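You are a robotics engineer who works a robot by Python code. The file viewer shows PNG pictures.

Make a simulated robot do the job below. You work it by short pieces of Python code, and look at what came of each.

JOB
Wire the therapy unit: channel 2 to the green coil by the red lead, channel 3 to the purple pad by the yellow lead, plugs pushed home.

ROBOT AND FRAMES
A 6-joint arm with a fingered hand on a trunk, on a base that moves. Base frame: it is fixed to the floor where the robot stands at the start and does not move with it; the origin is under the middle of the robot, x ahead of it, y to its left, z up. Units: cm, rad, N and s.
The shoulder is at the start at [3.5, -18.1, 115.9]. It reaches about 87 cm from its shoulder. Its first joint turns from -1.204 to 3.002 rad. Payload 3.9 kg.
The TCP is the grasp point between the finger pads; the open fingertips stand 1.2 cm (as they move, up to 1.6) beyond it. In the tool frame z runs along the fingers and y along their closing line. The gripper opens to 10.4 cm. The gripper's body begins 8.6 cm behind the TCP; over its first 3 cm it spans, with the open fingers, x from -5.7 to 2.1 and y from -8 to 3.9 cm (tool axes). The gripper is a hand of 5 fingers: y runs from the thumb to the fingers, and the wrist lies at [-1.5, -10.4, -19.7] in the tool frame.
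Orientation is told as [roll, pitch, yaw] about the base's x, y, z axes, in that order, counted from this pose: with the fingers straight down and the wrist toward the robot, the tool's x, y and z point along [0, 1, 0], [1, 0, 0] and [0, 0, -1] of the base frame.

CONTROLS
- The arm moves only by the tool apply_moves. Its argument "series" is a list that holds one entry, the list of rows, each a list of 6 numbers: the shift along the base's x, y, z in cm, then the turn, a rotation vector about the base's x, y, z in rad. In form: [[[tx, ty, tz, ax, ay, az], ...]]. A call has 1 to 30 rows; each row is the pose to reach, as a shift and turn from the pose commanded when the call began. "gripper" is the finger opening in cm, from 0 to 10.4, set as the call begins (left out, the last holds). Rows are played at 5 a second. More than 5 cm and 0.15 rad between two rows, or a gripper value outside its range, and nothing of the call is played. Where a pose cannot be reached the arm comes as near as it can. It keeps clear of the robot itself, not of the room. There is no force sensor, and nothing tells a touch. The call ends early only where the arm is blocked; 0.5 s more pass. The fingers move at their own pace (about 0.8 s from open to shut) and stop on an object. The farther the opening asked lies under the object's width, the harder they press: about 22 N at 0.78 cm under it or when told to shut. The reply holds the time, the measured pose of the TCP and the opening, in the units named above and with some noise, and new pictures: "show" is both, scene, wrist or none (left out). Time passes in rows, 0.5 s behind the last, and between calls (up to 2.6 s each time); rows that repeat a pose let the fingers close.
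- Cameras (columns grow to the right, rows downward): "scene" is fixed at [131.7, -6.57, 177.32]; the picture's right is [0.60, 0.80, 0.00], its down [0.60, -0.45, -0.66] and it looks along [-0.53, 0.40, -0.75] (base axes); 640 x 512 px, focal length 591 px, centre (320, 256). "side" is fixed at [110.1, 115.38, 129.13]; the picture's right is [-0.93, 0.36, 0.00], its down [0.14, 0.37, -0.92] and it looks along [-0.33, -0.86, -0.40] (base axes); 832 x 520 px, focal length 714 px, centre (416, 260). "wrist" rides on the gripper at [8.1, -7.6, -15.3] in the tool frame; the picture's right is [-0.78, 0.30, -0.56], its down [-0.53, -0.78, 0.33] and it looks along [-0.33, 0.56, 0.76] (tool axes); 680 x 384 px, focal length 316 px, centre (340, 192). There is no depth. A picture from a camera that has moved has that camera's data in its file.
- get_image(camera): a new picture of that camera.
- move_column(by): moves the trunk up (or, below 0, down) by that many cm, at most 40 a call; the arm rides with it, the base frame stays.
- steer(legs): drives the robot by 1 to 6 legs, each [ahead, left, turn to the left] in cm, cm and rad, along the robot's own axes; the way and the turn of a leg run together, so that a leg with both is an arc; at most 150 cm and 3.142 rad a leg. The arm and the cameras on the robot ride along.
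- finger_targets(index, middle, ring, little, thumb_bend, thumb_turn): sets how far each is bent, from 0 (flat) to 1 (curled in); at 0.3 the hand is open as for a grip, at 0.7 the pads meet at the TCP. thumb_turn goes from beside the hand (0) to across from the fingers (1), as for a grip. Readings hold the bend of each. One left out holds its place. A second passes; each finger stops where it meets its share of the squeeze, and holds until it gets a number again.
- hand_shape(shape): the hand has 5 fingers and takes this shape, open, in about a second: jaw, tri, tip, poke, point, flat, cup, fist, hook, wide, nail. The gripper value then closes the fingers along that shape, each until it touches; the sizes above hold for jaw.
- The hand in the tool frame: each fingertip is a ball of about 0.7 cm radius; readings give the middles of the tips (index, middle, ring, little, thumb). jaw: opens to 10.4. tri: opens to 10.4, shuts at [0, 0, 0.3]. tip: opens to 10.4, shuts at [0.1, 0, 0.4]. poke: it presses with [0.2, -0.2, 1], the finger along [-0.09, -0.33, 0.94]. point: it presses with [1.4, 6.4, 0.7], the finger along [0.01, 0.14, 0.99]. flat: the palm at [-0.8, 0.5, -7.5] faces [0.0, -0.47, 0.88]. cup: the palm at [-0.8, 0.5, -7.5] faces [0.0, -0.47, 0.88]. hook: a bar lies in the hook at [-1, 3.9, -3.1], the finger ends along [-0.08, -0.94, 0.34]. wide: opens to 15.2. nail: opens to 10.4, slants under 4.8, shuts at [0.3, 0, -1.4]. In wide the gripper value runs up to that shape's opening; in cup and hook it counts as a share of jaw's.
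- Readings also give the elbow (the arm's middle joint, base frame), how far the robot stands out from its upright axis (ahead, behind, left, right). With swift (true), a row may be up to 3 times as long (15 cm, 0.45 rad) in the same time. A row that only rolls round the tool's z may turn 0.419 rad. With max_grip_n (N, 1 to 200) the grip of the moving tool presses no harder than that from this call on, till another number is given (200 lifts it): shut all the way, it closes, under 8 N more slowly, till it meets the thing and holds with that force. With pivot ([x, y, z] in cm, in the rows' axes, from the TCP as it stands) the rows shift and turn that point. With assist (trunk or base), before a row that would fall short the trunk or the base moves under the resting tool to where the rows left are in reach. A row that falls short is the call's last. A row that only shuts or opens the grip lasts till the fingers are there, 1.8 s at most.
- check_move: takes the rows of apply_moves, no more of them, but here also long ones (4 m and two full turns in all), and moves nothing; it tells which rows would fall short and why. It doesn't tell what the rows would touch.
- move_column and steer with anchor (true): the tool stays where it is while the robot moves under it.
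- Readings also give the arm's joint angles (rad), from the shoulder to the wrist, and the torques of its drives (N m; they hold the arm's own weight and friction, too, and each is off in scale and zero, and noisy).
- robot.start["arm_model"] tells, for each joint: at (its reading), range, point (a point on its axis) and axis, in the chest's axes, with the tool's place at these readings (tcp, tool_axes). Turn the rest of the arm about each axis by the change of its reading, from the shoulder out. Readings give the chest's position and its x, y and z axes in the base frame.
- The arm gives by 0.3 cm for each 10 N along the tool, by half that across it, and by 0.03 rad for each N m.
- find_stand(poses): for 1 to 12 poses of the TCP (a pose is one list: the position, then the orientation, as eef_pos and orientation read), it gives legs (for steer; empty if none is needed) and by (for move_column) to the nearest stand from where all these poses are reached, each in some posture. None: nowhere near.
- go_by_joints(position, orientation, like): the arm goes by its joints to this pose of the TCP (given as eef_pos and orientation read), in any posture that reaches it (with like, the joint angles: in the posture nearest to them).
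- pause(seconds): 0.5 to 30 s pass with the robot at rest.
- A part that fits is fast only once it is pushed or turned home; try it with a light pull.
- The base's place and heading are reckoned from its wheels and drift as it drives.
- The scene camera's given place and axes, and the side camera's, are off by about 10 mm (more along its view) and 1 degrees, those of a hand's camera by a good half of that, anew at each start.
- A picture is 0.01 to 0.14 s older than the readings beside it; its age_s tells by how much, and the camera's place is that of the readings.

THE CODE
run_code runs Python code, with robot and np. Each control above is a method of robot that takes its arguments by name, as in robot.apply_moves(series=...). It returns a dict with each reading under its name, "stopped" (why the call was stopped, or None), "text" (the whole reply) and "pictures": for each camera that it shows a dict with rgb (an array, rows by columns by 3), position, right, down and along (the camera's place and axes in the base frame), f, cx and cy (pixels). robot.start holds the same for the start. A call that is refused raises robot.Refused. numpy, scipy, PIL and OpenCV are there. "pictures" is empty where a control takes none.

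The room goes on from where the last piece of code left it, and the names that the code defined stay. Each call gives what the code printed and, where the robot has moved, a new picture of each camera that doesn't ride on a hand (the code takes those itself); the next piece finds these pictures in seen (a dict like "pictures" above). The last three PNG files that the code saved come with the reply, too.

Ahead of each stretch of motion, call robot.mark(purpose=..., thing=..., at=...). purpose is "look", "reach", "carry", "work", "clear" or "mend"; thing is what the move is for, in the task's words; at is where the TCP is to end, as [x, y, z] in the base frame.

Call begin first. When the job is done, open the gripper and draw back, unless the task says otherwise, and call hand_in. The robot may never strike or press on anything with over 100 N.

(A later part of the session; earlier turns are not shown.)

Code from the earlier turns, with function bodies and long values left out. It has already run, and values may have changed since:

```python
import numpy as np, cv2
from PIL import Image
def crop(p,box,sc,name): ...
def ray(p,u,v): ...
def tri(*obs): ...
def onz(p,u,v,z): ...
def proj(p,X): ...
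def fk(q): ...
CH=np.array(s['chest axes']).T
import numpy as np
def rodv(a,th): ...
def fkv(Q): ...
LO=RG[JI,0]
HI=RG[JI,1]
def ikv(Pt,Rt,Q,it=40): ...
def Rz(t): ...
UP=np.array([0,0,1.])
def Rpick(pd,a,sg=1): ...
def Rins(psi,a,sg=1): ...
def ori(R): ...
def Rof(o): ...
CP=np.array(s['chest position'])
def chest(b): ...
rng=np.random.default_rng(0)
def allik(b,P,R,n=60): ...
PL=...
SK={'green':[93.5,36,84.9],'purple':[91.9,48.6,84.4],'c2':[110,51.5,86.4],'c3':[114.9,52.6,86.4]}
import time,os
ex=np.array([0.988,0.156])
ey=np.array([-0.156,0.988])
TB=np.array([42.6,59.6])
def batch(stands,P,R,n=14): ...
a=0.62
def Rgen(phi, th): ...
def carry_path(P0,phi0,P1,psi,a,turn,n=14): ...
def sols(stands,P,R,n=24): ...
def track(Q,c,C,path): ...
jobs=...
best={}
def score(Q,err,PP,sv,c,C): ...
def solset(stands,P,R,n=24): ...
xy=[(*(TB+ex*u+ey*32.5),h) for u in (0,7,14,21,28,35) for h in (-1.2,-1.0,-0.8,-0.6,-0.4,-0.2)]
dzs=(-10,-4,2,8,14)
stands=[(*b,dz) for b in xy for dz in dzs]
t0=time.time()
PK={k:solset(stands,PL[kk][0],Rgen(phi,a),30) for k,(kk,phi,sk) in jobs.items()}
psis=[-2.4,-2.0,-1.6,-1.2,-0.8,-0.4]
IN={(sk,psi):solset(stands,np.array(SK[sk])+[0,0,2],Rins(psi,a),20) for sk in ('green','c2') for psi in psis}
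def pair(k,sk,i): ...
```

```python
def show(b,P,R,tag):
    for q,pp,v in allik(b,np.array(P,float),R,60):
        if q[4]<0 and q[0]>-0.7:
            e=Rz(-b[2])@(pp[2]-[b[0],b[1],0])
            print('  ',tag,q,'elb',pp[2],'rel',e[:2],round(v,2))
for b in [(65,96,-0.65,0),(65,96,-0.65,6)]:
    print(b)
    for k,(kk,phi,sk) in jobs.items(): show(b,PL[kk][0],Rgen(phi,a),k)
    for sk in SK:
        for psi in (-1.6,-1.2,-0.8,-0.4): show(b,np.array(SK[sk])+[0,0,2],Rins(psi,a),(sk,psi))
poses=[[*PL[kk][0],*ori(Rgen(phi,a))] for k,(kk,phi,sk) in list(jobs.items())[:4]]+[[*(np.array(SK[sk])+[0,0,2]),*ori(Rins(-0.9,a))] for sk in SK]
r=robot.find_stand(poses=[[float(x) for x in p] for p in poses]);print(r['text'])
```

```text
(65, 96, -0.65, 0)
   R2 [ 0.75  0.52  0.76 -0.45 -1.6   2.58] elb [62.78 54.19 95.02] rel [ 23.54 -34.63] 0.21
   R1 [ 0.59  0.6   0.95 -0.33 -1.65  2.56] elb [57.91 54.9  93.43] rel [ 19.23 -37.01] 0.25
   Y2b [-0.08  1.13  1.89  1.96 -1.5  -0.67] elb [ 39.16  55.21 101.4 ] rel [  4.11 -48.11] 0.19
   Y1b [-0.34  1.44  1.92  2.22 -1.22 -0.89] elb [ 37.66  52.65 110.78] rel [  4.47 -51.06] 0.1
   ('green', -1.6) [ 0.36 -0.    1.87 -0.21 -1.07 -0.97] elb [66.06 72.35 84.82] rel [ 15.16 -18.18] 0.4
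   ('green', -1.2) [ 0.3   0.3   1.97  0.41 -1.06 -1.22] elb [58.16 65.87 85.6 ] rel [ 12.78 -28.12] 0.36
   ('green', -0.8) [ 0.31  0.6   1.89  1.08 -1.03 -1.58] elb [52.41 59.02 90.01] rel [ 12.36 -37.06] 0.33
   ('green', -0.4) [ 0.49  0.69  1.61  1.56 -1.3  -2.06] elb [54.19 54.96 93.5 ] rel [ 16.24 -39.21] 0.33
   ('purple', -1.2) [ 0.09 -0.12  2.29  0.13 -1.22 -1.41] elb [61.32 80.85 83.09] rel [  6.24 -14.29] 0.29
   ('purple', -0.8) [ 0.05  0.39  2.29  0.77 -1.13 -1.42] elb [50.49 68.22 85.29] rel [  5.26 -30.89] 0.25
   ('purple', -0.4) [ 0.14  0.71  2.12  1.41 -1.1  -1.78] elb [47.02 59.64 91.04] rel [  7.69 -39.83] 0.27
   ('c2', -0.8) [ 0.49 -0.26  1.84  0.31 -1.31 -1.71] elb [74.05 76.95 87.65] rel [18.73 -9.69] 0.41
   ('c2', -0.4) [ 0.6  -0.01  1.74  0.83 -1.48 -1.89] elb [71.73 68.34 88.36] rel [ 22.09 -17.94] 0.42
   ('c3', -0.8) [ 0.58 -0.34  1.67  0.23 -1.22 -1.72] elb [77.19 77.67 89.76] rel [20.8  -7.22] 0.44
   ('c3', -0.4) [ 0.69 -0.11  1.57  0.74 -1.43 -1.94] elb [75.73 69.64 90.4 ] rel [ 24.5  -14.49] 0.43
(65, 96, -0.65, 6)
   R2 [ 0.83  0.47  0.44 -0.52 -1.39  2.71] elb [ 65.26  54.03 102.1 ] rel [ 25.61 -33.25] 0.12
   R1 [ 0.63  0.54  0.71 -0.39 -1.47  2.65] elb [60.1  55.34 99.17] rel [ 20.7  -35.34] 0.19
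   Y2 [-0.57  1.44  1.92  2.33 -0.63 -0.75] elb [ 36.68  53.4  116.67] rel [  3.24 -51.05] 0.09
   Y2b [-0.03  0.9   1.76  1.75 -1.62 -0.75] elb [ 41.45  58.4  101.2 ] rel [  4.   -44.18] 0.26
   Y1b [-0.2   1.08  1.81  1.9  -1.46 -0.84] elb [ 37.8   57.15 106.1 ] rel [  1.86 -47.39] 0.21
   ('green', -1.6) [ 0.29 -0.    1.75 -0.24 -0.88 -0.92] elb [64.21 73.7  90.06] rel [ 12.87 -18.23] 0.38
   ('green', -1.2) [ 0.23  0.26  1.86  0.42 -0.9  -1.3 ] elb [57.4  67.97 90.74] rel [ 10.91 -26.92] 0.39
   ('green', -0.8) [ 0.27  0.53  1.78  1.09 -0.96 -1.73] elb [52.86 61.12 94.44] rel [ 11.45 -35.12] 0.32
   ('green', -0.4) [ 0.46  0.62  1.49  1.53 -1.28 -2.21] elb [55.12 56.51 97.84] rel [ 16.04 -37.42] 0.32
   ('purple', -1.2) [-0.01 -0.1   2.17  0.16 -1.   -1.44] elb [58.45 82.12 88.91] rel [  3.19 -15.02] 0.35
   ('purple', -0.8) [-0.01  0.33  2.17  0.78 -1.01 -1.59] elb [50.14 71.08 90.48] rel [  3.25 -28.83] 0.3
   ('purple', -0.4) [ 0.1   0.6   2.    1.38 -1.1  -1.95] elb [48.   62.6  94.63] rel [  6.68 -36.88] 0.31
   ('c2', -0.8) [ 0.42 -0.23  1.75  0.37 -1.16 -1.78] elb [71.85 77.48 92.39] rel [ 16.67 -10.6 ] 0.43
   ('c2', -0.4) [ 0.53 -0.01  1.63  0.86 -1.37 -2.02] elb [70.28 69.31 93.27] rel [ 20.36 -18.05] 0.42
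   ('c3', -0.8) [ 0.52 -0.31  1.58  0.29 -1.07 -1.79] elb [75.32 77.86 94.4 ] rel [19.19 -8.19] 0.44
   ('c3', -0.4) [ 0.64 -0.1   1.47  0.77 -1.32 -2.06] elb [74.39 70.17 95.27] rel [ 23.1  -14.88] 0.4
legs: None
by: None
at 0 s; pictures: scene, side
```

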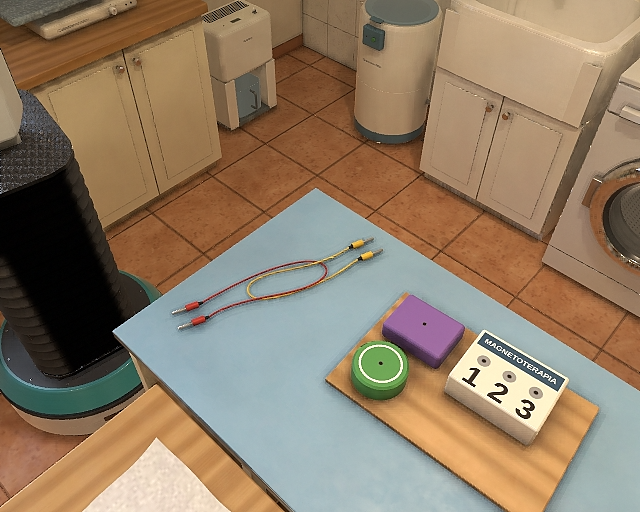

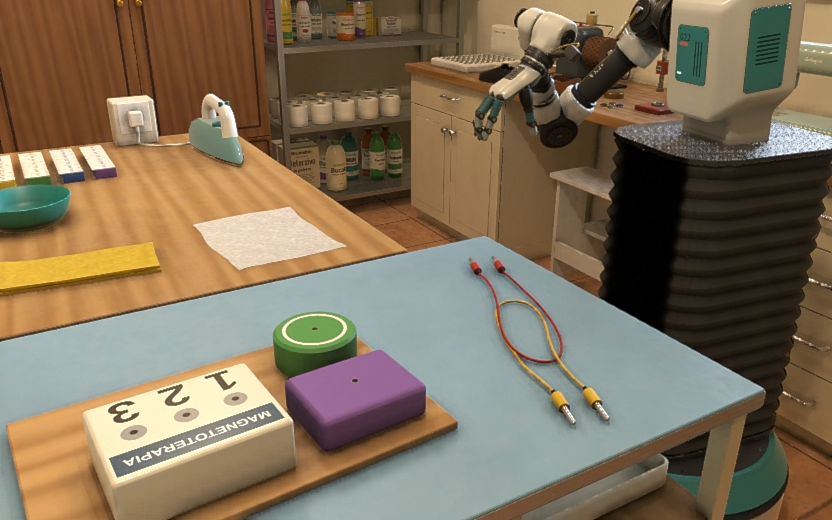

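```python
def avg(cam,n=6):
    ps=[robot.get_image(camera=cam)['pictures'][cam] for _ in range(n)]
    p=dict(ps[-1]);p['rgb']=np.mean([x['rgb'].astype(float) for x in ps],0).round().astype(np.uint8)
    for k in ('position','right','down','along'): p[k]=np.mean([x[k] for x in ps],0)
    return p
S0=avg('scene');D0=avg('side')
def draw(p,lines,box,sc,name,pts=()):
    im=np.array(Image.fromarray(p['rgb']).crop(box).resize(((box[2]-box[0])*sc,(box[3]-box[1])*sc),Image.BICUBIC))
    f=lambda X:tuple(int(round(v)) for v in (proj(p,X)-box[:2])*sc)
    for L in lines:
        for A,B in zip(L[:-1],L[1:]): cv2.line(im,f(A),f(B),(255,0,255),1,cv2.LINE_AA)
    for X in pts: cv2.drawMarker(im,f(X),(0,255,255),cv2.MARKER_CROSS,9,1)
    Image.fromarray(im).save(name)
L=[[[x0,-w,z],[x1,-w,z],[x1,w,z],[x0,w,z],[x0,-w,z]] for x0,x1,w,z in [(-17,17,17,97)]]
L.append([[28.4*np.cos(t),28.4*np.sin(t),25] for t in np.linspace(0,2*np.pi,40)])
draw(S0,L,(0,0,250,450),2,'a.png');draw(D0,L,(550,0,832,520),2,'b.png')
print(robot.get_image(camera='side')['text'][:200])
```

```text
taken
at 0 s; pictures: a.png, b.png
```

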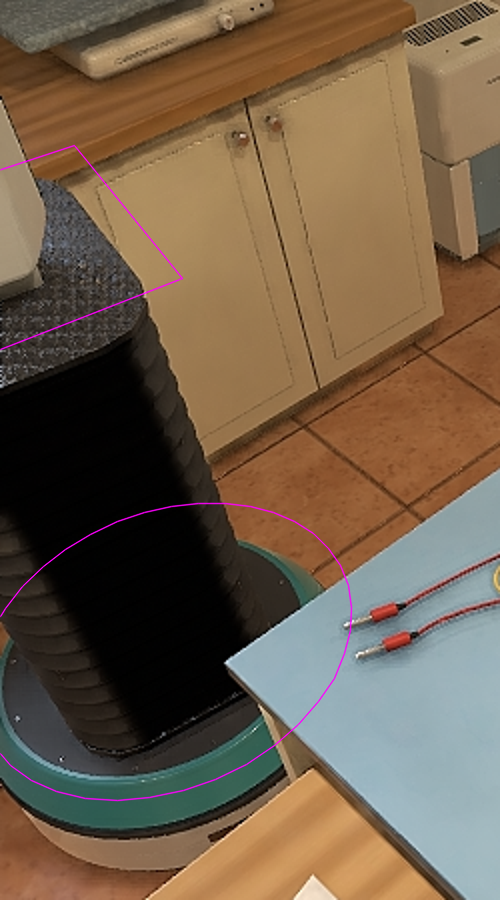

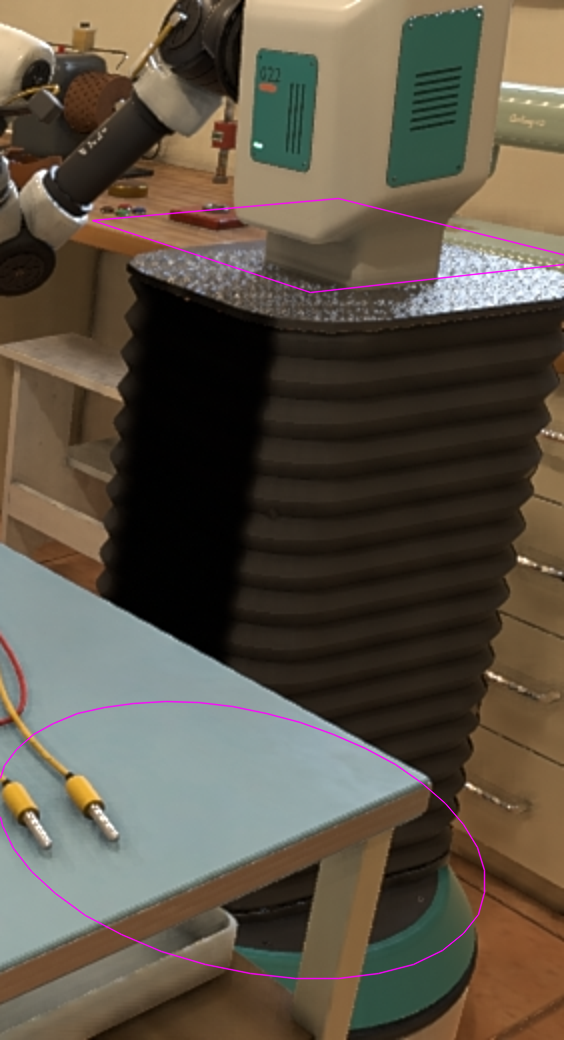

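```python
def clear_trunk(PP):
    B=PP@CH.T+CP          # robot frame at dz=0
    sh=B[:,1];el=B[:,2];wr=B[:,4]
    d=np.full(len(PP),99.)
    for X,r in ((el,6.5),(sh+(el-sh)*0.7,5),(el+(wr-el)*0.35,5),(el+(wr-el)*0.7,5),(wr,6)):
        q=np.maximum(np.abs(X[:,:2]-[-3,0])-[15,13],0);h=np.maximum(np.linalg.norm(q,axis=1)-4,0)
        d=np.minimum(d,np.hypot(h,np.maximum(X[:,2]-93,0))-r)
    return d
def score(Q,err,PP,sv,c,C):
    m=np.minimum(Q-LO,HI-Q).min(1)
    W=np.einsum('nij,nkj->nki',C,PP)+c[:,None]
    ok=(err<0.1)&(W[:,2,2]>87.5)
    return np.where(ok,np.minimum(np.minimum(m,sv*2),clear_trunk(PP)*0.1),-1)
xy=[(*(TB+ex*u+ey*32.5),h) for u in (7,14,21,28,35,42,49) for h in (-1.0,-0.85,-0.7,-0.55,-0.4,-0.25)]
dzs=(-4,2,8,14)
stands=[(*b,dz) for b in xy for dz in dzs]
t0=time.time()
PK={k:solset(stands,PL[kk][0],Rgen(phi,a),30) for k,(kk,phi,sk) in jobs.items()}
psis=[-2.0,-1.6,-1.2,-0.8,-0.4]
IN={(sk,psi):solset(stands,np.array(SK[sk])+[0,0,2],Rins(psi,a),16) for sk in SK for psi in psis}
print(time.time()-t0)
RES={}
for i,b in enumerate(xy):
    RES[i]={k:pair(k,sk,i) for k,(kk,phi,sk) in jobs.items()}
    print(i,np.array(b),[r[:4] for r in RES[i].values()])
```

```text
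57.27202916145325
0 [44.45 92.8  -1.  ] [(-1,), (-1,), (-1,), (-1,), (np.float64(0.21), 8, 8, -0.4), (-1,)]
1 [44.45 92.8  -0.85] [(-1,), (-1,), (np.float64(0.24), 2, -4, -0.4), (-1,), (np.float64(0.31), 14, -4, -0.4), (-1,)]
2 [44.45 92.8  -0.7 ] [(-1,), (np.float64(0.05), -4, -4, -0.4), (np.float64(0.21), 2, 2, -0.4), (-1,), (np.float64(0.21), 8, 2, -0.4), (-1,)]
3 [44.45 92.8  -0.55] [(np.float64(0.18), -4, -4, -2.0), (np.float64(0.2), -4, -4, -0.4), (np.float64(0.39), 8, 2, -0.4), (np.float64(0.27), 2, -4, -0.8), (np.float64(0.39), 14, 2, -0.4), (np.float64(0.27), 2, -4, -0.8)]
4 [44.45 92.8  -0.4 ] [(np.float64(0.25), -4, -4, -2.0), (np.float64(0.21), 2, 2, -0.8), (np.float64(0.61), 14, 8, -0.4), (np.float64(0.36), 8, -4, -0.4), (np.float64(0.51), 14, 8, -0.8), (np.float64(0.4), -4, -4, -0.4)]
5 [44.45 92.8  -0.25] [(np.float64(0.19), 2, 2, -2.0), (np.float64(0.17), 2, 2, -1.6), (np.float64(0.64), 14, -4, -0.4), (np.float64(0.46), 14, -4, -0.4), (np.float64(0.65), 8, 8, -0.4), (np.float64(0.54), 14, -4, -0.4)]
6 [51.36 93.89 -1.  ] [(-1,), (-1,), (np.float64(0.19), 2, -4, -0.4), (-1,), (np.float64(0.18), 14, -4, -0.4), (-1,)]
7 [51.36 93.89 -0.85] [(-1,), (-1,), (-1,), (-1,), (-1,), (-1,)]
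8 [51.36 93.89 -0.7 ] [(np.float64(0.21), -4, -4, -2.0), (np.float64(0.1), 2, 8, -0.4), (np.float64(0.25), 2, 2, -0.4), (np.float64(0.27), 2, -4, -0.4), (np.float64(0.24), 14, 2, -0.4), (np.float64(0.25), 14, -4, -0.4)]
9 [51.36 93.89 -0.55] [(np.float64(0.24), -4, -4, -0.4), (np.float64(0.26), 2, 2, -0.4), (np.float64(0.64), 14, 2, -0.4), (np.float64(0.42), 8, -4, -0.4), (np.float64(0.42), 14, 14, -0.4), (np.float64(0.41), -4, -4, -0.4)]
10 [51.36 93.89 -0.4 ] [(np.float64(0.24), 2, 2, -1.2), (np.float64(0.19), 2, 2, -0.4), (np.float64(0.69), 14, 8, -0.4), (np.float64(0.59), 14, -4, -0.4), (np.float64(0.62), 8, 8, -0.4), (np.float64(0.59), 8, -4, -0.4)]
11 [51.36 93.89 -0.25] [(np.float64(0.17), 2, 2, -1.6), (np.float64(0.21), -4, -4, -0.4), (np.float64(0.54), 14, 14, -0.4), (np.float64(0.44), 14, 14, -0.4), (np.float64(0.62), 14, 14, -0.4), (np.float64(0.57), 14, 2, -0.4)]
12 [58.28 94.99 -1.  ] [(-1,), (-1,), (-1,), (-1,), (-1,), (-1,)]
13 [58.28 94.99 -0.85] [(np.float64(0.06), -4, -4, -0.4), (np.float64(0.03), 2, 14, -0.4), (np.float64(0.14), 2, 2, -0.4), (np.float64(0.21), 2, 2, -0.4), (np.float64(0.13), 14, 2, -0.4), (np.float64(0.2), 14, 8, -0.4)]
14 [58.28 94.99 -0.7 ] [(np.float64(0.31), -4, -4, -0.4), (np.float64(0.17), -4, -4, -0.4), (np.float64(0.55), 8, 2, -0.4), (np.float64(0.37), 2, 2, -0.4), (np.float64(0.32), 14, 14, -0.4), (np.float64(0.32), 14, 8, -0.4)]
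15 [58.28 94.99 -0.55] [(np.float64(0.3), 2, 2, -0.8), (np.float64(0.04), 2, 2, -0.4), (np.float64(0.7), 14, 14, -0.4), (np.float64(0.51), 14, -4, -0.4), (np.float64(0.52), 2, 2, -0.4), (np.float64(0.5), 8, 2, -0.4)]
16 [58.28 94.99 -0.4 ] [(np.float64(0.26), 2, 2, -1.2), (np.float64(0.17), 2, 2, -0.4), (np.float64(0.57), 14, 14, -0.4), (np.float64(0.46), 14, 8, -0.4), (np.float64(0.61), 14, 14, -0.4), (np.float64(0.58), 14, 2, -0.4)]
17 [58.28 94.99 -0.25] [(np.float64(0.26), -4, 8, -0.4), (np.float64(0.38), 2, 2, -0.4), (np.float64(0.36), 14, 14, -0.4), (np.float64(0.19), 14, 14, -0.4), (np.float64(0.54), 14, 14, -0.4), (np.float64(0.5), 14, 14, -0.4)]
18 [65.19 96.08 -1.  ] [(-1,), (np.float64(-0.05), -4, 14, -0.4), (-1,), (np.float64(0.17), 8, 8, -0.4), (-1,), (np.float64(0.13), 14, 14, -0.4)]
19 [65.19 96.08 -0.85] [(np.float64(0.3), -4, -4, -0.4), (np.float64(0.08), -4, -4, -0.4), (np.float64(0.49), 2, 2, -0.4), (np.float64(0.31), 14, 14, -0.4), (np.float64(0.22), 14, 14, -0.4), (np.float64(0.22), 14, 14, -0.4)]
20 [65.19 96.08 -0.7 ] [(np.float64(0.31), -4, -4, -0.4), (-1,), (np.float64(0.68), 14, 8, -0.4), (np.float64(0.4), 8, -4, -0.4), (np.float64(0.44), -4, 2, -0.4), (np.float64(0.38), 2, -4, -0.4)]
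21 [65.19 96.08 -0.55] [(np.float64(0.35), 2, 2, -1.2), (np.float64(0.05), 2, 2, -0.4), (np.float64(0.58), 14, 14, -0.4), (np.float64(0.38), 14, 2, -0.4), (np.float64(0.56), 14, 14, -0.8), (np.float64(0.41), 8, 2, -0.4)]
22 [65.19 96.08 -0.4 ] [(np.float64(0.25), 2, -4, -1.6), (np.float64(0.29), -4, -4, -0.4), (np.float64(0.42), 14, 14, -0.4), (np.float64(0.28), 14, 14, -0.4), (np.float64(0.56), 14, 14, -0.4), (np.float64(0.51), 14, 8, -0.4)]
23 [65.19 96.08 -0.25] [(np.float64(0.3), 2, 14, -0.4), (np.float64(0.4), 8, 8, -0.4), (np.float64(0.13), 14, 14, -0.4), (-1,), (np.float64(0.32), 14, 14, -0.4), (np.float64(0.39), 14, 14, -0.4)]
24 [72.11 97.17 -1.  ] [(np.float64(0.14), -4, -4, -0.4), (np.float64(0.02), -4, -4, -0.4), (np.float64(0.43), 2, 2, -0.4), (np.float64(0.23), 2, -4, -0.4), (np.float64(0.14), 14, 14, -0.8), (np.float64(0.12), 14, 14, -0.4)]
25 [72.11 97.17 -0.85] [(np.float64(0.37), -4, -4, -0.4), (-1,), (np.float64(0.66), 14, 8, -0.8), (np.float64(0.13), 14, -4, -0.4), (np.float64(0.22), 14, 14, -0.8), (np.float64(0.16), 8, -4, -0.4)]
26 [72.11 97.17 -0.7 ] [(np.float64(0.36), 2, 2, -1.2), (-1,), (np.float64(0.59), 14, 14, -0.4), (np.float64(0.21), 14, 2, -0.4), (np.float64(0.45), 8, 14, -0.8), (np.float64(0.25), 2, 2, -0.4)]
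27 [72.11 97.17 -0.55] [(np.float64(0.38), 2, 2, -1.2), (np.float64(0.27), 2, 2, -0.4), (np.float64(0.46), 14, 14, -0.4), (np.float64(0.39), 14, 8, -0.4), (np.float64(0.48), 14, 14, -0.8), (np.float64(0.51), 14, 2, -0.4)]
28 [72.11 97.17 -0.4 ] [(np.float64(0.25), -4, 8, -0.4), (np.float64(0.34), 2, 2, -0.4), (np.float64(0.24), 14, 14, -0.4), (np.float64(0.13), 14, 14, -0.4), (np.float64(0.42), 14, 14, -0.4), (np.float64(0.45), 14, 14, -0.4)]
29 [72.11 97.17 -0.25] [(np.float64(0.27), 8, 14, -0.4), (np.float64(0.36), 8, 8, -0.4), (-1,), (-1,), (-1,), (np.float64(0.23), 14, 14, -0.4)]
30 [79.03 98.26 -1.  ] [(np.float64(0.19), -4, -4, -0.4), (-1,), (np.float64(0.59), 8, 8, -0.4), (-1,), (np.float64(0.17), -4, -4, -0.4), (-1,)]
31 [79.03 98.26 -0.85] [(np.float64(0.37), -4, -4, -0.8), (-1,), (np.float64(0.58), 14, 14, -0.8), (np.float64(0.1), 8, 2, -0.4), (np.float64(0.39), -4, -4, -0.8), (np.float64(0.12), 2, 2, -0.4)]
32 [79.03 98.26 -0.7 ] [(np.float64(0.41), -4, 2, -1.6), (np.float64(0.37), -4, 2, -0.4), (np.float64(0.5), 14, 14, -0.8), (np.float64(0.42), 14, 2, -0.4), (np.float64(0.42), 8, 14, -0.4), (np.float64(0.42), 8, 2, -0.4)]
33 [79.03 98.26 -0.55] [(np.float64(0.36), 2, 2, -2.0), (np.float64(0.3), -4, -4, -0.4), (np.float64(0.39), 14, 14, -0.4), (np.float64(0.34), 14, 14, -0.4), (np.float64(0.48), 14, 14, -0.4), (np.float64(0.47), 14, 14, -0.4)]
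34 [79.03 98.26 -0.4 ] [(np.float64(0.28), 2, 14, -0.4), (np.float64(0.32), 8, 8, -0.4), (-1,), (np.float64(0.12), 14, 14, -0.4), (-1,), (np.float64(0.41), 14, 14, -0.4)]
35 [79.03 98.26 -0.25] [(-1,), (np.float64(0.29), 8, 14, -0.4), (-1,), (-1,), (-1,), (np.float64(0.2), 14, 14, -0.4)]
36 [85.94 99.35 -1.  ] [(np.float64(0.12), -4, -4, -0.8), (-1,), (np.float64(0.52), 14, 14, -0.8), (-1,), (np.float64(0.23), -4, -4, -0.8), (-1,)]
37 [85.94 99.35 -0.85] [(np.float64(0.32), -4, 2, -1.6), (np.float64(0.32), -4, 2, -0.4), (np.float64(0.48), 14, 14, -0.8), (np.float64(0.37), 14, 2, -0.4), (np.float64(0.37), 2, 8, -0.4), (np.float64(0.31), 2, 2, -0.4)]
38 [85.94 99.35 -0.7 ] [(np.float64(0.36), -4, -4, -2.0), (np.float64(0.29), -4, -4, -0.4), (np.float64(0.42), 14, 14, -0.4), (np.float64(0.4), 14, 14, -0.4), (np.float64(0.4), 14, 14, -1.6), (np.float64(0.46), 14, 14, -0.4)]
39 [85.94 99.35 -0.55] [(np.float64(0.28), 2, 8, -2.0), (np.float64(0.29), 2, 2, -0.8), (np.float64(0.2), 14, 14, -0.4), (np.float64(0.38), 14, 14, -0.4), (np.float64(0.2), 14, 14, -0.4), (np.float64(0.41), 14, 14, -0.4)]
40 [85.94 99.35 -0.4 ] [(np.float64(0.22), 2, 14, -0.4), (np.float64(0.19), 8, 14, -0.8), (-1,), (np.float64(0.22), 14, 8, -0.4), (-1,), (np.float64(0.37), 14, 8, -0.4)]
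41 [85.94 99.35 -0.25] [(np.float64(0.15), 8, 14, -2.0), (np.float64(0.11), 8, 2, -1.6), (-1,), (np.float64(0.17), 14, 14, -0.4), (-1,), (np.float64(0.25), 14, 14, -0.4)]
at 0 s; pictures: none, as the robot has not moved
```

```python
xy=[(*(TB+ex*u+ey*32.5),h) for u in (35,42,49,56,63) for h in (-1.05,-0.9,-0.75,-0.6,-0.45,-0.3)]
dzs=(-4,2,8,14)
stands=[(*b,dz) for b in xy for dz in dzs]
t0=time.time()
PK={k:solset(stands,PL[kk][0],Rgen(phi,a),30) for k,(kk,phi,sk) in jobs.items()}
psis=[-1.5,-1.2,-0.8]
IN={(sk,psi):(solset(stands,np.array(SK[sk])+[0,0,2],Rins(psi,a),24) if not(sk=='c3' and psi>-1) else [[] for _ in stands]) for sk in SK for psi in psis}
print(time.time()-t0)
RES={}
for i,b in enumerate(xy):
    RES[i]={k:pair(k,sk,i) for k,(kk,phi,sk) in jobs.items()}
    print(i,np.array(b),[(float(r[0]),*r[1:4],'+' if r[4][4]>0 else '-') if len(r)>1 else None for r in RES[i].values()])
```

```text
35.548157691955566
0 [72.11 97.17 -1.05] [None, None, (0.11, 8, 8, -0.8, '+'), None, (0.11, 14, 8, -0.8, '+'), None]
1 [72.11 97.17 -0.9 ] [(0.3, -4, 2, -0.8, '-'), None, (0.66, 8, 2, -0.8, '+'), None, (0.19, 14, 14, -0.8, '+'), None]
2 [72.11 97.17 -0.75] [(0.39, -4, -4, -0.8, '-'), None, (0.59, 14, 14, -0.8, '+'), None, (0.41, 2, 14, -0.8, '-'), None]
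3 [72.11 97.17 -0.6 ] [(0.4, 2, 2, -1.5, '-'), None, (0.45, 14, 14, -0.8, '+'), None, (0.52, 14, 14, -0.8, '-'), None]
4 [72.11 97.17 -0.45] [(0.28, 2, 2, -1.5, '-'), (0.28, 2, 2, -0.8, '+'), (0.31, 14, 14, -0.8, '+'), None, (0.43, 14, 14, -1.2, '-'), None]
5 [72.11 97.17 -0.3 ] [(0.09, 8, 14, -1.2, '-'), (0.33, 8, 8, -0.8, '+'), None, None, None, None]
6 [79.03 98.26 -1.05] [(0.03, -4, 2, -0.8, '-'), None, (0.46, 2, 2, -0.8, '+'), None, (0.11, 14, 14, -0.8, '+'), None]
7 [79.03 98.26 -0.9 ] [(0.33, -4, -4, -0.8, '-'), None, (0.6, 14, 14, -0.8, '+'), None, (0.3, -4, -4, -0.8, '+'), None]
8 [79.03 98.26 -0.75] [(0.41, -4, 2, -1.5, '-'), None, (0.53, 14, 14, -0.8, '+'), None, (0.43, 8, 14, -0.8, '-'), None]
9 [79.03 98.26 -0.6 ] [(0.35, 2, 8, -1.5, '-'), (0.19, -4, -4, -0.8, '+'), (0.41, 14, 14, -0.8, '+'), None, (0.47, 14, 14, -1.2, '-'), None]
10 [79.03 98.26 -0.45] [(0.22, 8, 14, -1.5, '-'), (0.29, 2, 2, -0.8, '+'), None, None, None, (0.04, 14, 2, -1.2, '+')]
11 [79.03 98.26 -0.3 ] [(0.09, 8, 14, -1.5, '-'), (0.14, 8, 14, -0.8, '+'), None, None, None, (0.12, 14, -4, -1.2, '+')]
12 [85.94 99.35 -1.05] [None, None, (0.5, 8, 8, -0.8, '-'), None, (0.14, -4, -4, -0.8, '+'), None]
13 [85.94 99.35 -0.9 ] [(0.29, -4, -4, -1.2, '-'), None, (0.5, 14, 14, -0.8, '+'), None, (0.37, -4, 8, -0.8, '+'), None]
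14 [85.94 99.35 -0.75] [(0.33, -4, 8, -1.5, '-'), (0.2, 2, 8, -0.8, '-'), (0.44, 14, 14, -0.8, '+'), (0.12, 14, 8, -1.2, '+'), (0.39, 8, 14, -1.2, '-'), (0.14, 8, 8, -1.2, '+')]
15 [85.94 99.35 -0.6 ] [(0.12, 2, 14, -1.5, '-'), (0.26, -4, 2, -0.8, '+'), None, (0.19, 14, 14, -1.2, '+'), None, (0.21, 14, 14, -1.2, '+')]
16 [85.94 99.35 -0.45] [(0.18, 8, 14, -1.5, '-'), (0.23, 2, 14, -0.8, '+'), None, (0.15, 14, -4, -1.2, '+'), None, (0.17, 14, -4, -1.2, '+')]
17 [85.94 99.35 -0.3 ] [None, (0.16, 8, 8, -1.2, '-'), None, None, None, None]
18 [ 92.86 100.45  -1.05] [None, None, (0.43, 8, 8, -0.8, '-'), None, (0.18, -4, -4, -0.8, '+'), None]
19 [ 92.86 100.45  -0.9 ] [(0.13, -4, -4, -1.5, '-'), (0.11, -4, 8, -0.8, '-'), (0.41, 14, 14, -1.2, '-'), (0.18, 8, 8, -1.2, '+'), (0.21, -4, 8, -0.8, '+'), (0.13, 14, 8, -1.2, '+')]
20 [ 92.86 100.45  -0.75] [(0.25, -4, 8, -1.5, '-'), (0.23, -4, -4, -1.2, '-'), (0.22, 14, 14, -0.8, '+'), (0.27, 14, 14, -1.2, '+'), (0.23, 14, 14, -0.8, '+'), (0.3, 8, 8, -1.2, '+')]
21 [ 92.86 100.45  -0.6 ] [(0.19, -4, 14, -1.5, '-'), (0.19, -4, 14, -0.8, '+'), None, (0.21, 14, 14, -1.2, '+'), None, (0.22, 14, 14, -1.2, '+')]
22 [ 92.86 100.45  -0.45] [None, (0.15, 2, 2, -1.5, '-'), None, None, None, (0.3, 14, 14, -1.2, '-')]
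23 [ 92.86 100.45  -0.3 ] [None, (0.14, 2, 8, -1.5, '-'), None, None, None, None]
24 [ 99.77 101.54  -1.05] [None, None, (0.32, 2, 8, -1.5, '-'), (0.16, -4, 8, -1.2, '+'), None, None]
25 [ 99.77 101.54  -0.9 ] [None, None, (0.26, 8, 14, -0.8, '+'), (0.21, 2, 2, -1.2, '+'), (0.15, -4, 14, -0.8, '+'), None]
26 [ 99.77 101.54  -0.75] [None, None, None, (0.21, 8, 8, -1.2, '-'), None, (0.25, 8, 8, -1.2, '-')]
27 [ 99.77 101.54  -0.6 ] [None, None, None, (0.13, 8, 8, -1.2, '-'), None, (0.23, 8, 8, -1.2, '-')]
28 [ 99.77 101.54  -0.45] [None, None, None, None, None, None]
29 [ 99.77 101.54  -0.3 ] [None, None, None, None, None, None]
at 0 s; pictures: none, as the robot has not moved
```

```python
SEED={'R':[-0.1,1.3,1.0,-2.45,1.5,-0.35],'Y':[-0.3,1.0,1.6,-1.1,1.0,2.2],'I':[0.3,0.6,1.6,-1.7,1.0,1.05]}
def fam(stands,P,R,seed):
    n=5;cs=[chest(b) for b in stands];idx=np.repeat(np.arange(len(stands)),n)
    c=np.array([x[0] for x in cs])[idx];C=np.array([x[1] for x in cs])[idx]
    Q,err,PP,sv=ikv(np.einsum('nji,nj->ni',C,np.array(P)-c),C.transpose(0,2,1)@R,np.array(seed)+rng.normal(0,0.25,(len(c),6)),30)
    sc=score(Q,err,PP,sv,c,C);sc[(Q[:,4]<0)|(Q[:,3]>0.3)]=-1
    sc=sc.reshape(-1,n);i=sc.argmax(1);return sc.max(1),Q.reshape(-1,n,6)[np.arange(len(i)),i]
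a=0.68
xy=[(*(TB+ex*u+ey*32.5),h) for u in (21,28,35,42,49) for h in (-0.8,-0.7,-0.6,-0.5,-0.4,-0.3)]
dzs=(-6,-3,0,3,6,9,12,15)
stands=[(*b,dz) for b in xy for dz in dzs]
T={}
for k,(kk,phi,sk) in jobs.items(): T[k]=fam(stands,PL[kk][0],Rgen(phi,a),SEED[k[0]])[0]
for sk,psi in (('green',-0.8),('purple',-0.6),('c2',-0.5),('c3',-0.6),('c3',-0.9),('c3',-1.2)):
    T[(sk,psi)]=fam(stands,np.array(SK[sk])+[0,0,2],Rins(psi,a),SEED['I'])[0]
print(list(T))
for i,b in enumerate(xy):
    print(np.array(b),' '.join('%5.2f@%-3d'%(v[i*8:i*8+8].max(),dzs[v[i*8:i*8+8].argmax()]) for v in T.values()))
```

```text
['R2', 'R1', 'Y2', 'Y1', 'Y2b', 'Y1b', ('green', -0.8), ('purple', -0.6), ('c2', -0.5), ('c3', -0.6), ('c3', -0.9), ('c3', -1.2)]
[58.28 94.99 -0.8 ] -1.00@-6  -1.00@-6   0.64@15   0.66@15   0.19@15   0.17@15   0.61@-3   0.12@3    0.27@12   0.19@12   0.13@15  -1.00@-6 
[58.28 94.99 -0.7 ] -1.00@-6  -1.00@-6   0.70@12   0.67@15   0.23@15   0.24@15   0.77@-3   0.45@3    0.38@-6   0.28@6    0.16@15  -1.00@-6 
[58.28 94.99 -0.6 ] -1.00@-6   0.00@-6   0.66@15   0.64@15   0.29@-6   0.36@-3   0.75@-6   0.71@0    0.42@-3   0.40@-6   0.11@3   -1.00@-6 
[58.28 94.99 -0.5 ] -1.00@-6  -1.00@-6   0.62@15   0.58@15   0.43@0    0.48@6    0.66@-6   0.59@0    0.53@-3   0.49@-3   0.14@0   -1.00@-6 
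[58.28 94.99 -0.4 ]  0.06@-6   0.22@-6   0.56@15   0.50@15   0.52@9    0.53@15   0.49@3    0.49@15   0.74@-3   0.56@-3   0.20@3   -1.00@-6 
[58.28 94.99 -0.3 ]  0.11@-6   0.27@-3   0.47@15   0.35@15   0.53@15   0.51@15   0.43@15   0.40@15   0.75@-3   0.66@3    0.31@12  -1.00@-6 
[65.19 96.08 -0.8 ] -1.00@-6  -1.00@-6   0.66@9    0.63@15   0.16@15   0.27@-6   0.79@-3   0.56@3    0.20@-3   0.25@-3   0.07@-3  -1.00@-6 
[65.19 96.08 -0.7 ] -1.00@-6  -1.00@-6   0.62@15   0.59@15   0.30@-6   0.31@-6   0.78@-6   0.71@3    0.19@0    0.23@-3  -0.07@0   -1.00@-6 
[65.19 96.08 -0.6 ] -1.00@-6  -1.00@-6   0.58@15   0.54@15   0.37@0    0.41@6    0.65@-3   0.61@15   0.36@0    0.22@0   -0.02@0   -1.00@-6 
[65.19 96.08 -0.5 ] -1.00@-6   0.06@-3   0.52@15   0.47@15   0.45@9    0.49@12   0.54@15   0.53@15   0.63@0    0.40@0    0.17@0   -1.00@-6 
[65.19 96.08 -0.4 ]  0.22@-6   0.28@-3   0.45@15   0.35@15   0.51@15   0.49@15   0.49@15   0.44@15   0.75@-3   0.69@-3   0.32@6   -1.00@-6 
[65.19 96.08 -0.3 ]  0.28@0    0.30@3    0.30@15   0.19@15   0.47@15   0.44@15   0.38@15   0.33@15   0.63@-3   0.71@-3   0.43@15  -1.00@-6 
[72.11 97.17 -0.8 ] -1.00@-6  -1.00@-6   0.58@15   0.54@15   0.30@-6   0.31@-6   0.78@-3   0.73@9    0.11@0   -0.02@0   -0.36@3   -1.00@-6 
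[72.11 97.17 -0.7 ] -1.00@-6  -1.00@-6   0.54@15   0.50@15   0.31@-3   0.35@3    0.67@3    0.66@15   0.34@0    0.10@0   -0.21@3   -1.00@-6 
[72.11 97.17 -0.6 ]  0.05@-6  -1.00@-6   0.49@15   0.44@15   0.40@6    0.42@9    0.60@15   0.59@15   0.66@0    0.35@0    0.08@3   -1.00@-6 
[72.11 97.17 -0.5 ]  0.06@-6   0.24@-3   0.43@15   0.40@15   0.46@12   0.46@15   0.56@15   0.49@15   0.73@-3   0.69@0    0.39@3   -1.00@-6 
[72.11 97.17 -0.4 ]  0.25@-3   0.32@3    0.33@15   0.24@15   0.44@15   0.42@15   0.40@15   0.31@15   0.60@6    0.69@-3   0.48@12  -1.00@-6 
[72.11 97.17 -0.3 ]  0.28@3    0.30@6    0.18@15   0.11@15   0.41@15   0.39@15   0.05@15  -1.00@-6   0.51@15   0.54@0    0.51@-6   0.08@-3 
[79.03 98.26 -0.8 ] -1.00@-6  -1.00@-6   0.48@15   0.45@15   0.25@-6   0.25@0    0.71@6    0.72@15   0.39@0    0.02@3   -0.25@3   -0.65@6  
[79.03 98.26 -0.7 ] -1.00@-6   0.08@-6   0.45@15   0.41@15   0.33@3    0.34@6    0.66@12   0.66@15   0.74@0    0.33@3    0.15@3   -0.30@6  
[79.03 98.26 -0.6 ] -1.00@-6   0.22@-6   0.41@15   0.38@15   0.39@9    0.39@12   0.62@15   0.51@15   0.72@3    0.75@0    0.51@3    0.07@12 
[79.03 98.26 -0.5 ]  0.24@-3   0.27@0    0.37@15   0.35@15   0.41@15   0.39@15   0.42@15   0.26@15   0.62@15   0.65@0    0.56@9    0.08@3  
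[79.03 98.26 -0.4 ]  0.31@3    0.32@6    0.27@15   0.22@15   0.38@15   0.37@15   0.12@15  -1.00@-6   0.54@15   0.50@6    0.53@3    0.23@-6 
[79.03 98.26 -0.3 ]  0.29@6    0.29@9    0.15@15   0.13@15   0.37@15   0.34@15  -1.00@-6  -1.00@-6   0.43@15   0.40@15   0.35@9    0.17@-3 
[85.94 99.35 -0.8 ] -1.00@-6  -1.00@-6   0.39@12   0.35@12   0.20@0    0.22@3    0.63@12   0.67@15   0.73@3    0.43@3    0.29@3   -0.07@6  
[85.94 99.35 -0.7 ] -1.00@-6   0.08@-6   0.36@15   0.32@15   0.30@6    0.27@9    0.57@15   0.49@15   0.74@9    0.74@3    0.64@6    0.23@12 
[85.94 99.35 -0.6 ]  0.17@-6   0.27@-3   0.34@15   0.30@15   0.32@12   0.33@12   0.44@15   0.22@15   0.67@15   0.63@6    0.56@6    0.23@0  
[85.94 99.35 -0.5 ]  0.28@0    0.28@3    0.32@15   0.29@15   0.33@15   0.31@15   0.20@15  -1.00@-6   0.58@15   0.53@15   0.44@3    0.24@-3 
[85.94 99.35 -0.4 ]  0.25@6    0.24@6    0.31@15   0.28@15   0.32@15   0.30@15  -1.00@-6  -1.00@-6   0.43@15   0.43@15   0.21@12   0.07@3  
[85.94 99.35 -0.3 ]  0.22@6    0.22@6    0.24@15   0.25@15   0.31@15   0.28@15  -1.00@-6  -1.00@-6   0.10@15   0.31@15   0.07@15  -1.00@-6
at 0 s; pictures: none, as the robot has not moved
```

```python
for b in [(70,96.8,-0.40),(73,97.3,-0.43),(76,97.8,-0.47)]:
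    st=[(*b,dz) for dz in dzs];print(b,dzs)
    for k,(kk,phi,sk) in jobs.items():
        v,q=fam(st,PL[kk][0],Rgen(phi,a),SEED[k[0]]);print('  ',k,v,q[3] if k[0]=='R' else q[7])
    for sk,psi in (('green',-0.8),('green',-0.4),('purple',-0.6),('purple',-0.3),('c2',-0.5),('c3',-0.9),('c3',-1.05)):
        v,q=fam(st,np.array(SK[sk])+[0,0,2],Rins(psi,a),SEED['I']);print('  ',sk,psi,v,q[3])
```

```text
(70, 96.8, -0.4) (-6, -3, 0, 3, 6, 9, 12, 15)
   R2 [ 0.21  0.26  0.14  0.04 -1.   -1.   -1.   -1.  ] [ 0.13  1.16  0.95 -2.83  1.53 -0.4 ]
   R1 [-1.   -1.    0.25  0.26  0.13  0.01 -1.   -1.  ] [-0.13  1.27  1.   -2.61  1.44 -0.3 ]
   Y2 [-1.   -1.   -1.   -1.   -1.   -1.    0.15  0.37] [-0.78  0.96  1.27 -0.54  0.96  1.64]
   Y1 [-1.   -1.   -1.   -1.   -1.   -1.    0.01  0.26] [-0.89  0.97  1.27 -0.43  0.98  1.51]
   Y2b [-1.   -1.   -1.   -1.   -1.    0.28  0.41  0.46] [-0.37  0.91  1.03 -1.18  1.48  1.61]
   Y1b [-1.   -1.   -1.   -1.   -1.    0.14  0.36  0.44] [-0.52  0.95  1.06 -1.07  1.43  1.52]
   green -0.8 [-1.   -1.   -1.   -1.   -1.    0.17  0.34  0.46] [-0.63  1.42  1.73  0.05  0.14  0.03]
   green -0.4 [-1.   -1.   -1.    0.08  0.29  0.4   0.46  0.48] [-0.38  1.32  1.39 -0.43  0.83  0.22]
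   purple -0.6 [-1.   -1.   -1.   -1.   -1.   -1.    0.22  0.38] [-0.77  1.33  2.02 -0.11  0.02 -0.07]
   purple -0.3 [-1.   -1.   -1.   -1.   -1.    0.1   0.37  0.53] [-0.49  1.23  1.69 -0.85  0.62  0.52]
   c2 -0.5 [0.62 0.64 0.65 0.64 0.63 0.62 0.61 0.59] [ 0.23  0.7   1.66 -1.76  0.94  1.25]
   c3 -0.9 [-1.   -1.    0.4   0.39  0.4   0.41  0.44  0.42] [ 0.33  0.47  1.79 -2.47  0.96  1.84]
   c3 -1.05 [-1.   -1.    0.17  0.16  0.16  0.16  0.17  0.19] [ 0.33  0.4   1.85 -2.7   1.02  2.03]
(73, 97.3, -0.43) (-6, -3, 0, 3, 6, 9, 12, 15)
   R2 [ 0.2   0.27  0.15  0.05 -1.   -1.   -1.   -1.  ] [ 0.12  1.17  0.93 -2.82  1.49 -0.43]
   R1 [-1.   -1.    0.25  0.26  0.12  0.   -1.   -1.  ] [-0.13  1.28  0.97 -2.6   1.39 -0.34]
   Y2 [-1.   -1.   -1.   -1.   -1.   -1.    0.14  0.37] [-0.78  0.96  1.21 -0.54  1.02  1.6 ]
   Y1 [-1.   -1.   -1.   -1.   -1.   -1.    0.03  0.27] [-0.88  0.97  1.2  -0.45  1.05  1.49]
   Y2b [-1.   -1.   -1.   -1.   -1.    0.27  0.4   0.45] [-0.38  0.93  1.   -1.18  1.51  1.55]
   Y1b [-1.   -1.   -1.   -1.   -1.    0.14  0.35  0.42] [-0.52  0.96  1.01 -1.08  1.47  1.46]
   green -0.8 [-1.   -1.   -1.   -1.   -1.    0.06  0.3   0.45] [-0.38  1.22  1.52 -0.75  0.41  0.66]
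   green -0.4 [-1.   -1.   -1.   -1.    0.25  0.37  0.44  0.46] [-0.5   1.41  1.42 -0.26  0.82  0.09]
   purple -0.6 [-1.   -1.   -1.   -1.   -1.   -1.    0.11  0.35] [-0.8   1.33  2.01 -0.03  0.05 -0.18]
   purple -0.3 [-1.   -1.   -1.   -1.   -1.   -1.    0.3   0.49] [-0.36  1.11  1.61 -0.94  0.81  0.53]
   c2 -0.5 [0.55 0.58 0.61 0.62 0.62 0.61 0.61 0.6 ] [ 0.17  0.76  1.7  -1.69  0.91  1.22]
   c3 -0.9 [-1.   -1.    0.45  0.44  0.45  0.46  0.49  0.48] [ 0.28  0.51  1.84 -2.42  0.95  1.85]
   c3 -1.05 [-1.   -1.    0.22  0.21  0.2   0.2   0.21  0.24] [ 0.28  0.45  1.91 -2.65  1.01  2.04]
(76, 97.8, -0.47) (-6, -3, 0, 3, 6, 9, 12, 15)
   R2 [ 0.22  0.24  0.12  0.02 -1.   -1.   -1.   -1.  ] [ 0.15  1.16  0.9  -2.84  1.44 -0.47]
   R1 [-1.    0.07  0.27  0.22  0.09 -1.   -1.   -1.  ] [-0.08  1.26  0.93 -2.64  1.35 -0.4 ]
   Y2 [-1.   -1.   -1.   -1.   -1.   -1.    0.18  0.38] [-0.75  0.97  1.15 -0.57  1.09  1.58]
   Y1 [-1.   -1.   -1.   -1.   -1.   -1.    0.08  0.31] [-0.84  0.97  1.11 -0.49  1.13  1.47]
   Y2b [-1.   -1.   -1.   -1.   -1.    0.27  0.39  0.43] [-0.36  0.93  0.95 -1.21  1.55  1.5 ]
   Y1b [-1.   -1.   -1.   -1.   -1.    0.17  0.35  0.41] [-0.49  0.97  0.95 -1.12  1.52  1.41]
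   green -0.8 [-1.   -1.   -1.   -1.   -1.    0.    0.29  0.45] [-0.44  1.25  1.52 -0.68  0.42  0.59]
   green -0.4 [-1.   -1.   -1.   -1.    0.25  0.37  0.43  0.45] [-0.3   1.26  1.33 -0.57  0.96  0.26]
   purple -0.6 [-1.   -1.   -1.   -1.   -1.   -1.   -1.    0.32] [-0.76  1.27  1.91 -0.39  0.21  0.12]
   purple -0.3 [-1.   -1.   -1.   -1.   -1.   -1.    0.26  0.46] [-0.51  1.21  1.65 -0.83  0.72  0.45]
   c2 -0.5 [0.49 0.54 0.58 0.61 0.62 0.62 0.62 0.62] [ 0.13  0.79  1.73 -1.64  0.9   1.19]
   c3 -0.9 [-1.   -1.    0.5   0.49  0.5   0.51  0.53  0.47] [ 0.23  0.55  1.88 -2.37  0.94  1.84]
   c3 -1.05 [-1.   -1.    0.27  0.26  0.25  0.25  0.26  0.29] [ 0.24  0.48  1.95 -2.61  1.    2.03]
at 0 s; pictures: none, as the robot has not moved
```

```python
def leg(cur,goal):
    d=Rz(-cur[2])[:2,:2]@(np.array(goal[:2])-cur[:2]);th=goal[2]-cur[2]
    if abs(th)>1e-6: d=Rz(-th/2)[:2,:2]@d*(th/2)/np.sin(th/2)
    return [float(d[0]),float(d[1]),float(th)]
robot.mark(purpose='reach',thing='red lead',at=[101,65,93.8])
L=leg(np.array([0,0,0.]),[16,97,-0.43]);print(L)
r=robot.steer(legs=[L]);print(r['text'])
```

```text
[-5.102296427058534, 98.94076541095764, -0.43]
t: 5.3
eef_pos: [44.29, 66.06, 93.75]
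orientation: [0.005, 0.001, -0.431]
grip_width: 10.37
shape: jaw
bend: [0.3, 0.3, 0.3, 0.3, 0.3, 0.97]
fingertips: [[0.58, 5.83, 0.31], [-1.07, 5.88, 0.37], [-2.77, 5.95, 0.02], [-4.35, 5.73, -1.81], [-0.04, -5.87, 0.17]]
joint angles: [0.459, 0.571, 0.0, 2.429, -2.527, 2.014, -2.67]
joint torques: [9.52, 5.26, -0.74, 3.34, 0.09, -0.62, -0.05]
elbow: [16.17, 59.31, 91.28]
trunk travel left (down, up): [-26.7, 19.0]
robot x, y, heading: [16.35, 99.19, -0.429]
stands out: [46.5, 28.8, 28.4, 43.7]
chest position: [15.92, 98.42, 116.27]
chest axes: [[0.9037, -0.417, -0.097], [0.4193, 0.9078, 0.0036], [0.0866, -0.0439, 0.9953]]
at 5 s; pictures: scene, side
```

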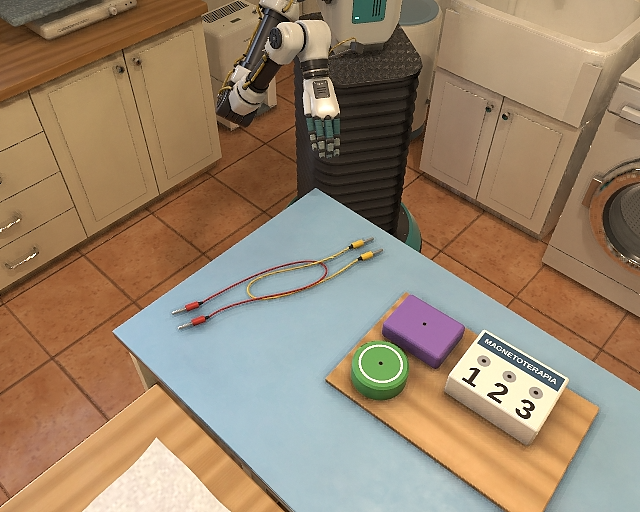

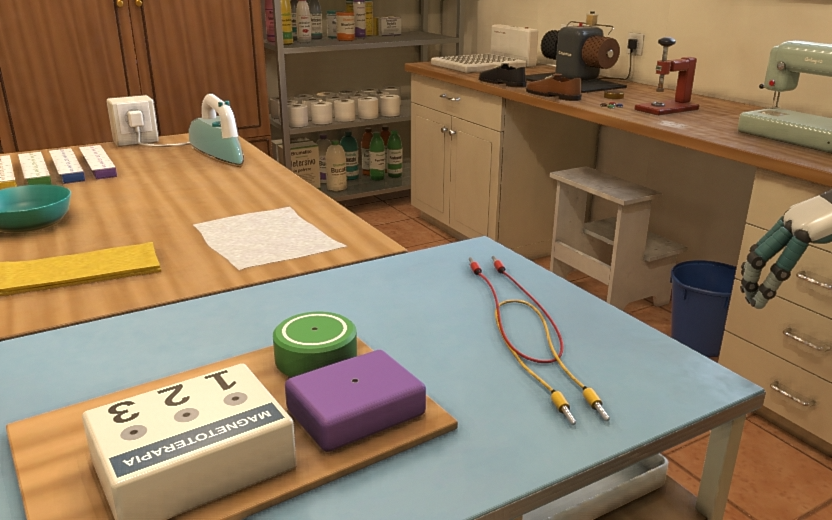

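```python
def pose(r): return np.array(r['eef_pos'],float),Rof(r['orientation'])
def tips(r):
    P,R=pose(r);return np.array(r['fingertips'])@R.T+P
S1=avg('scene',4);D1=avg('side',4);W1=avg('wrist',4);r1=r
draw(S1,[],(280,80,380,180),7,'a.png',tips(r));draw(D1,[],(712,190,832,330),6,'b.png',tips(r))
draw(W1,[],(0,0,680,384),2,'c.png',list(tips(r))+[SK[k] for k in SK]+[PL[k][0] for k in PL])
print(tips(r))
```

```text
[[49.83 64.15 93.44]
 [49.19 62.63 93.37]
 [48.54 61.06 93.71]
 [47.68 59.71 95.53]
 [38.94 68.48 93.59]]
at 5 s; pictures: a.png, b.png, c.png
```

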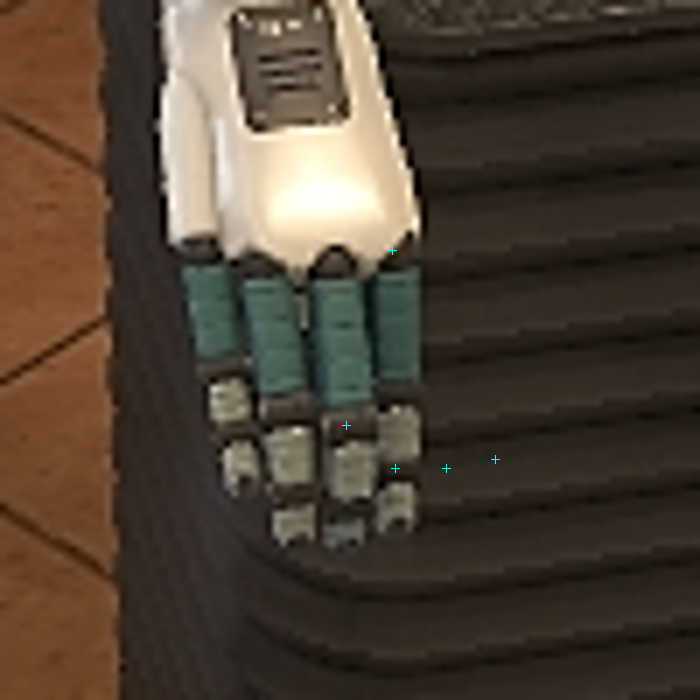

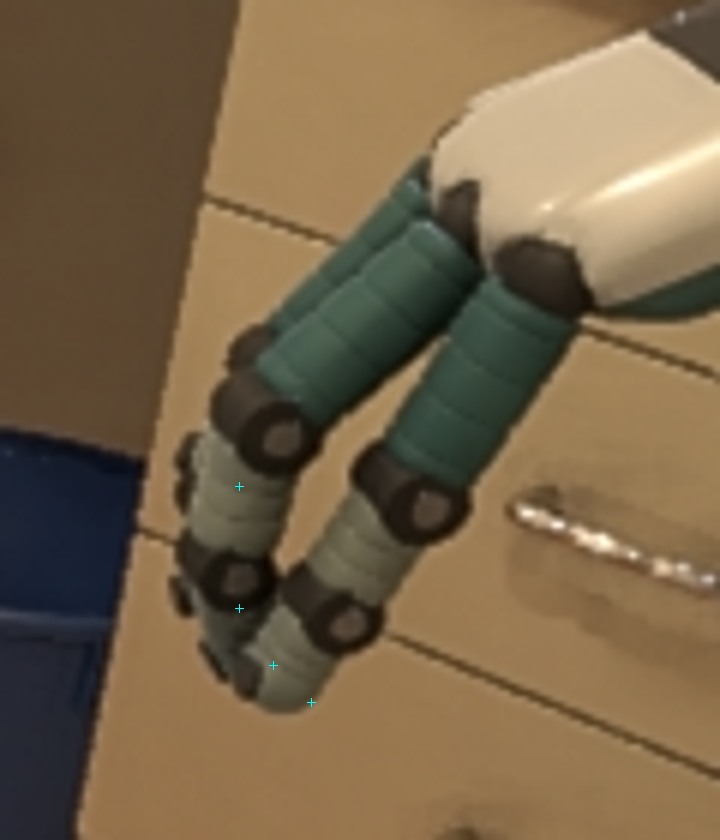

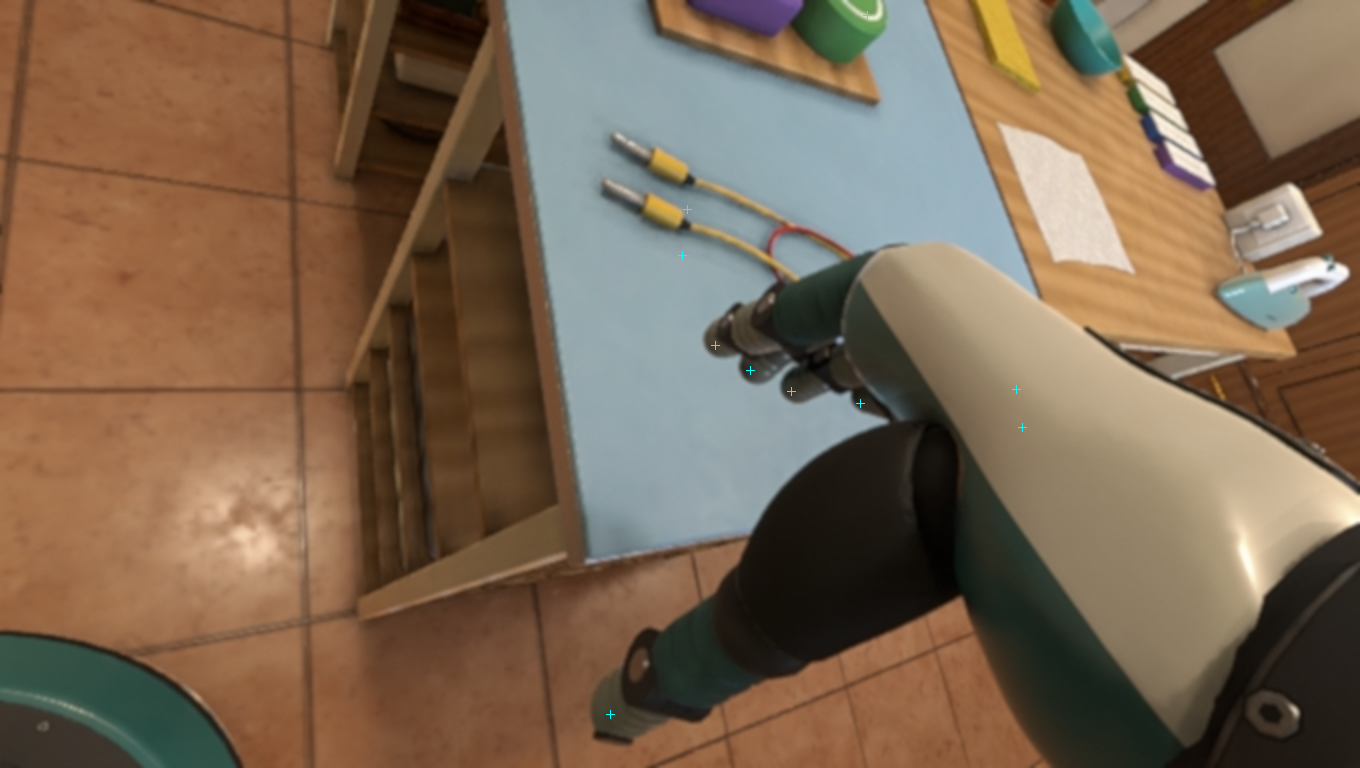

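```python
x,e=tri((S1,280+395/7,80+520/7),(D1,712+283/6,190+680/6));print('index',x,e,x-tips(r)[0])
for z in (77.4,78.4):
    A=onz(W1,588/2,560/2,z);B=onz(W1,503/2,0,z);print(z,'corner',A,'edge',B,np.arctan2(*(B-A)[1::-1]))
    print('  y1tip',onz(W1,605/2,186/2,z+.6),'y2tip',onz(W1,614/2,138/2,z+.6),'green',onz(W1,858/2,2/2,z+6.5))
print('leg foot',onz(W1,362/2,617/2,0),onz(W1,348/2,385/2,0),onz(W1,338/2,178/2,0))
```

```text
index [47.95 61.41 91.79] [0.59, 0.59] [-1.88 -2.75 -1.65]
77.4 corner [44.56 61.21 77.4 ] edge [82.37 67.63 77.4 ] 0.168100535871838
  y1tip [69.   60.17 78.  ] y2tip [73.49 59.4  78.  ] green [96.82 35.29 83.9 ]
78.4 corner [44.43 61.69 78.4 ] edge [81.05 67.91 78.4 ] 0.1681005358718382
  y1tip [68.09 60.7  79.  ] y2tip [72.43 59.95 79.  ] green [94.58 36.93 84.9 ]
leg foot [45.49 60.45  0.  ] [81.34 66.71  0.  ] [120.47  73.14   0.  ]
at 5 s; pictures: none, as the robot has not moved
```

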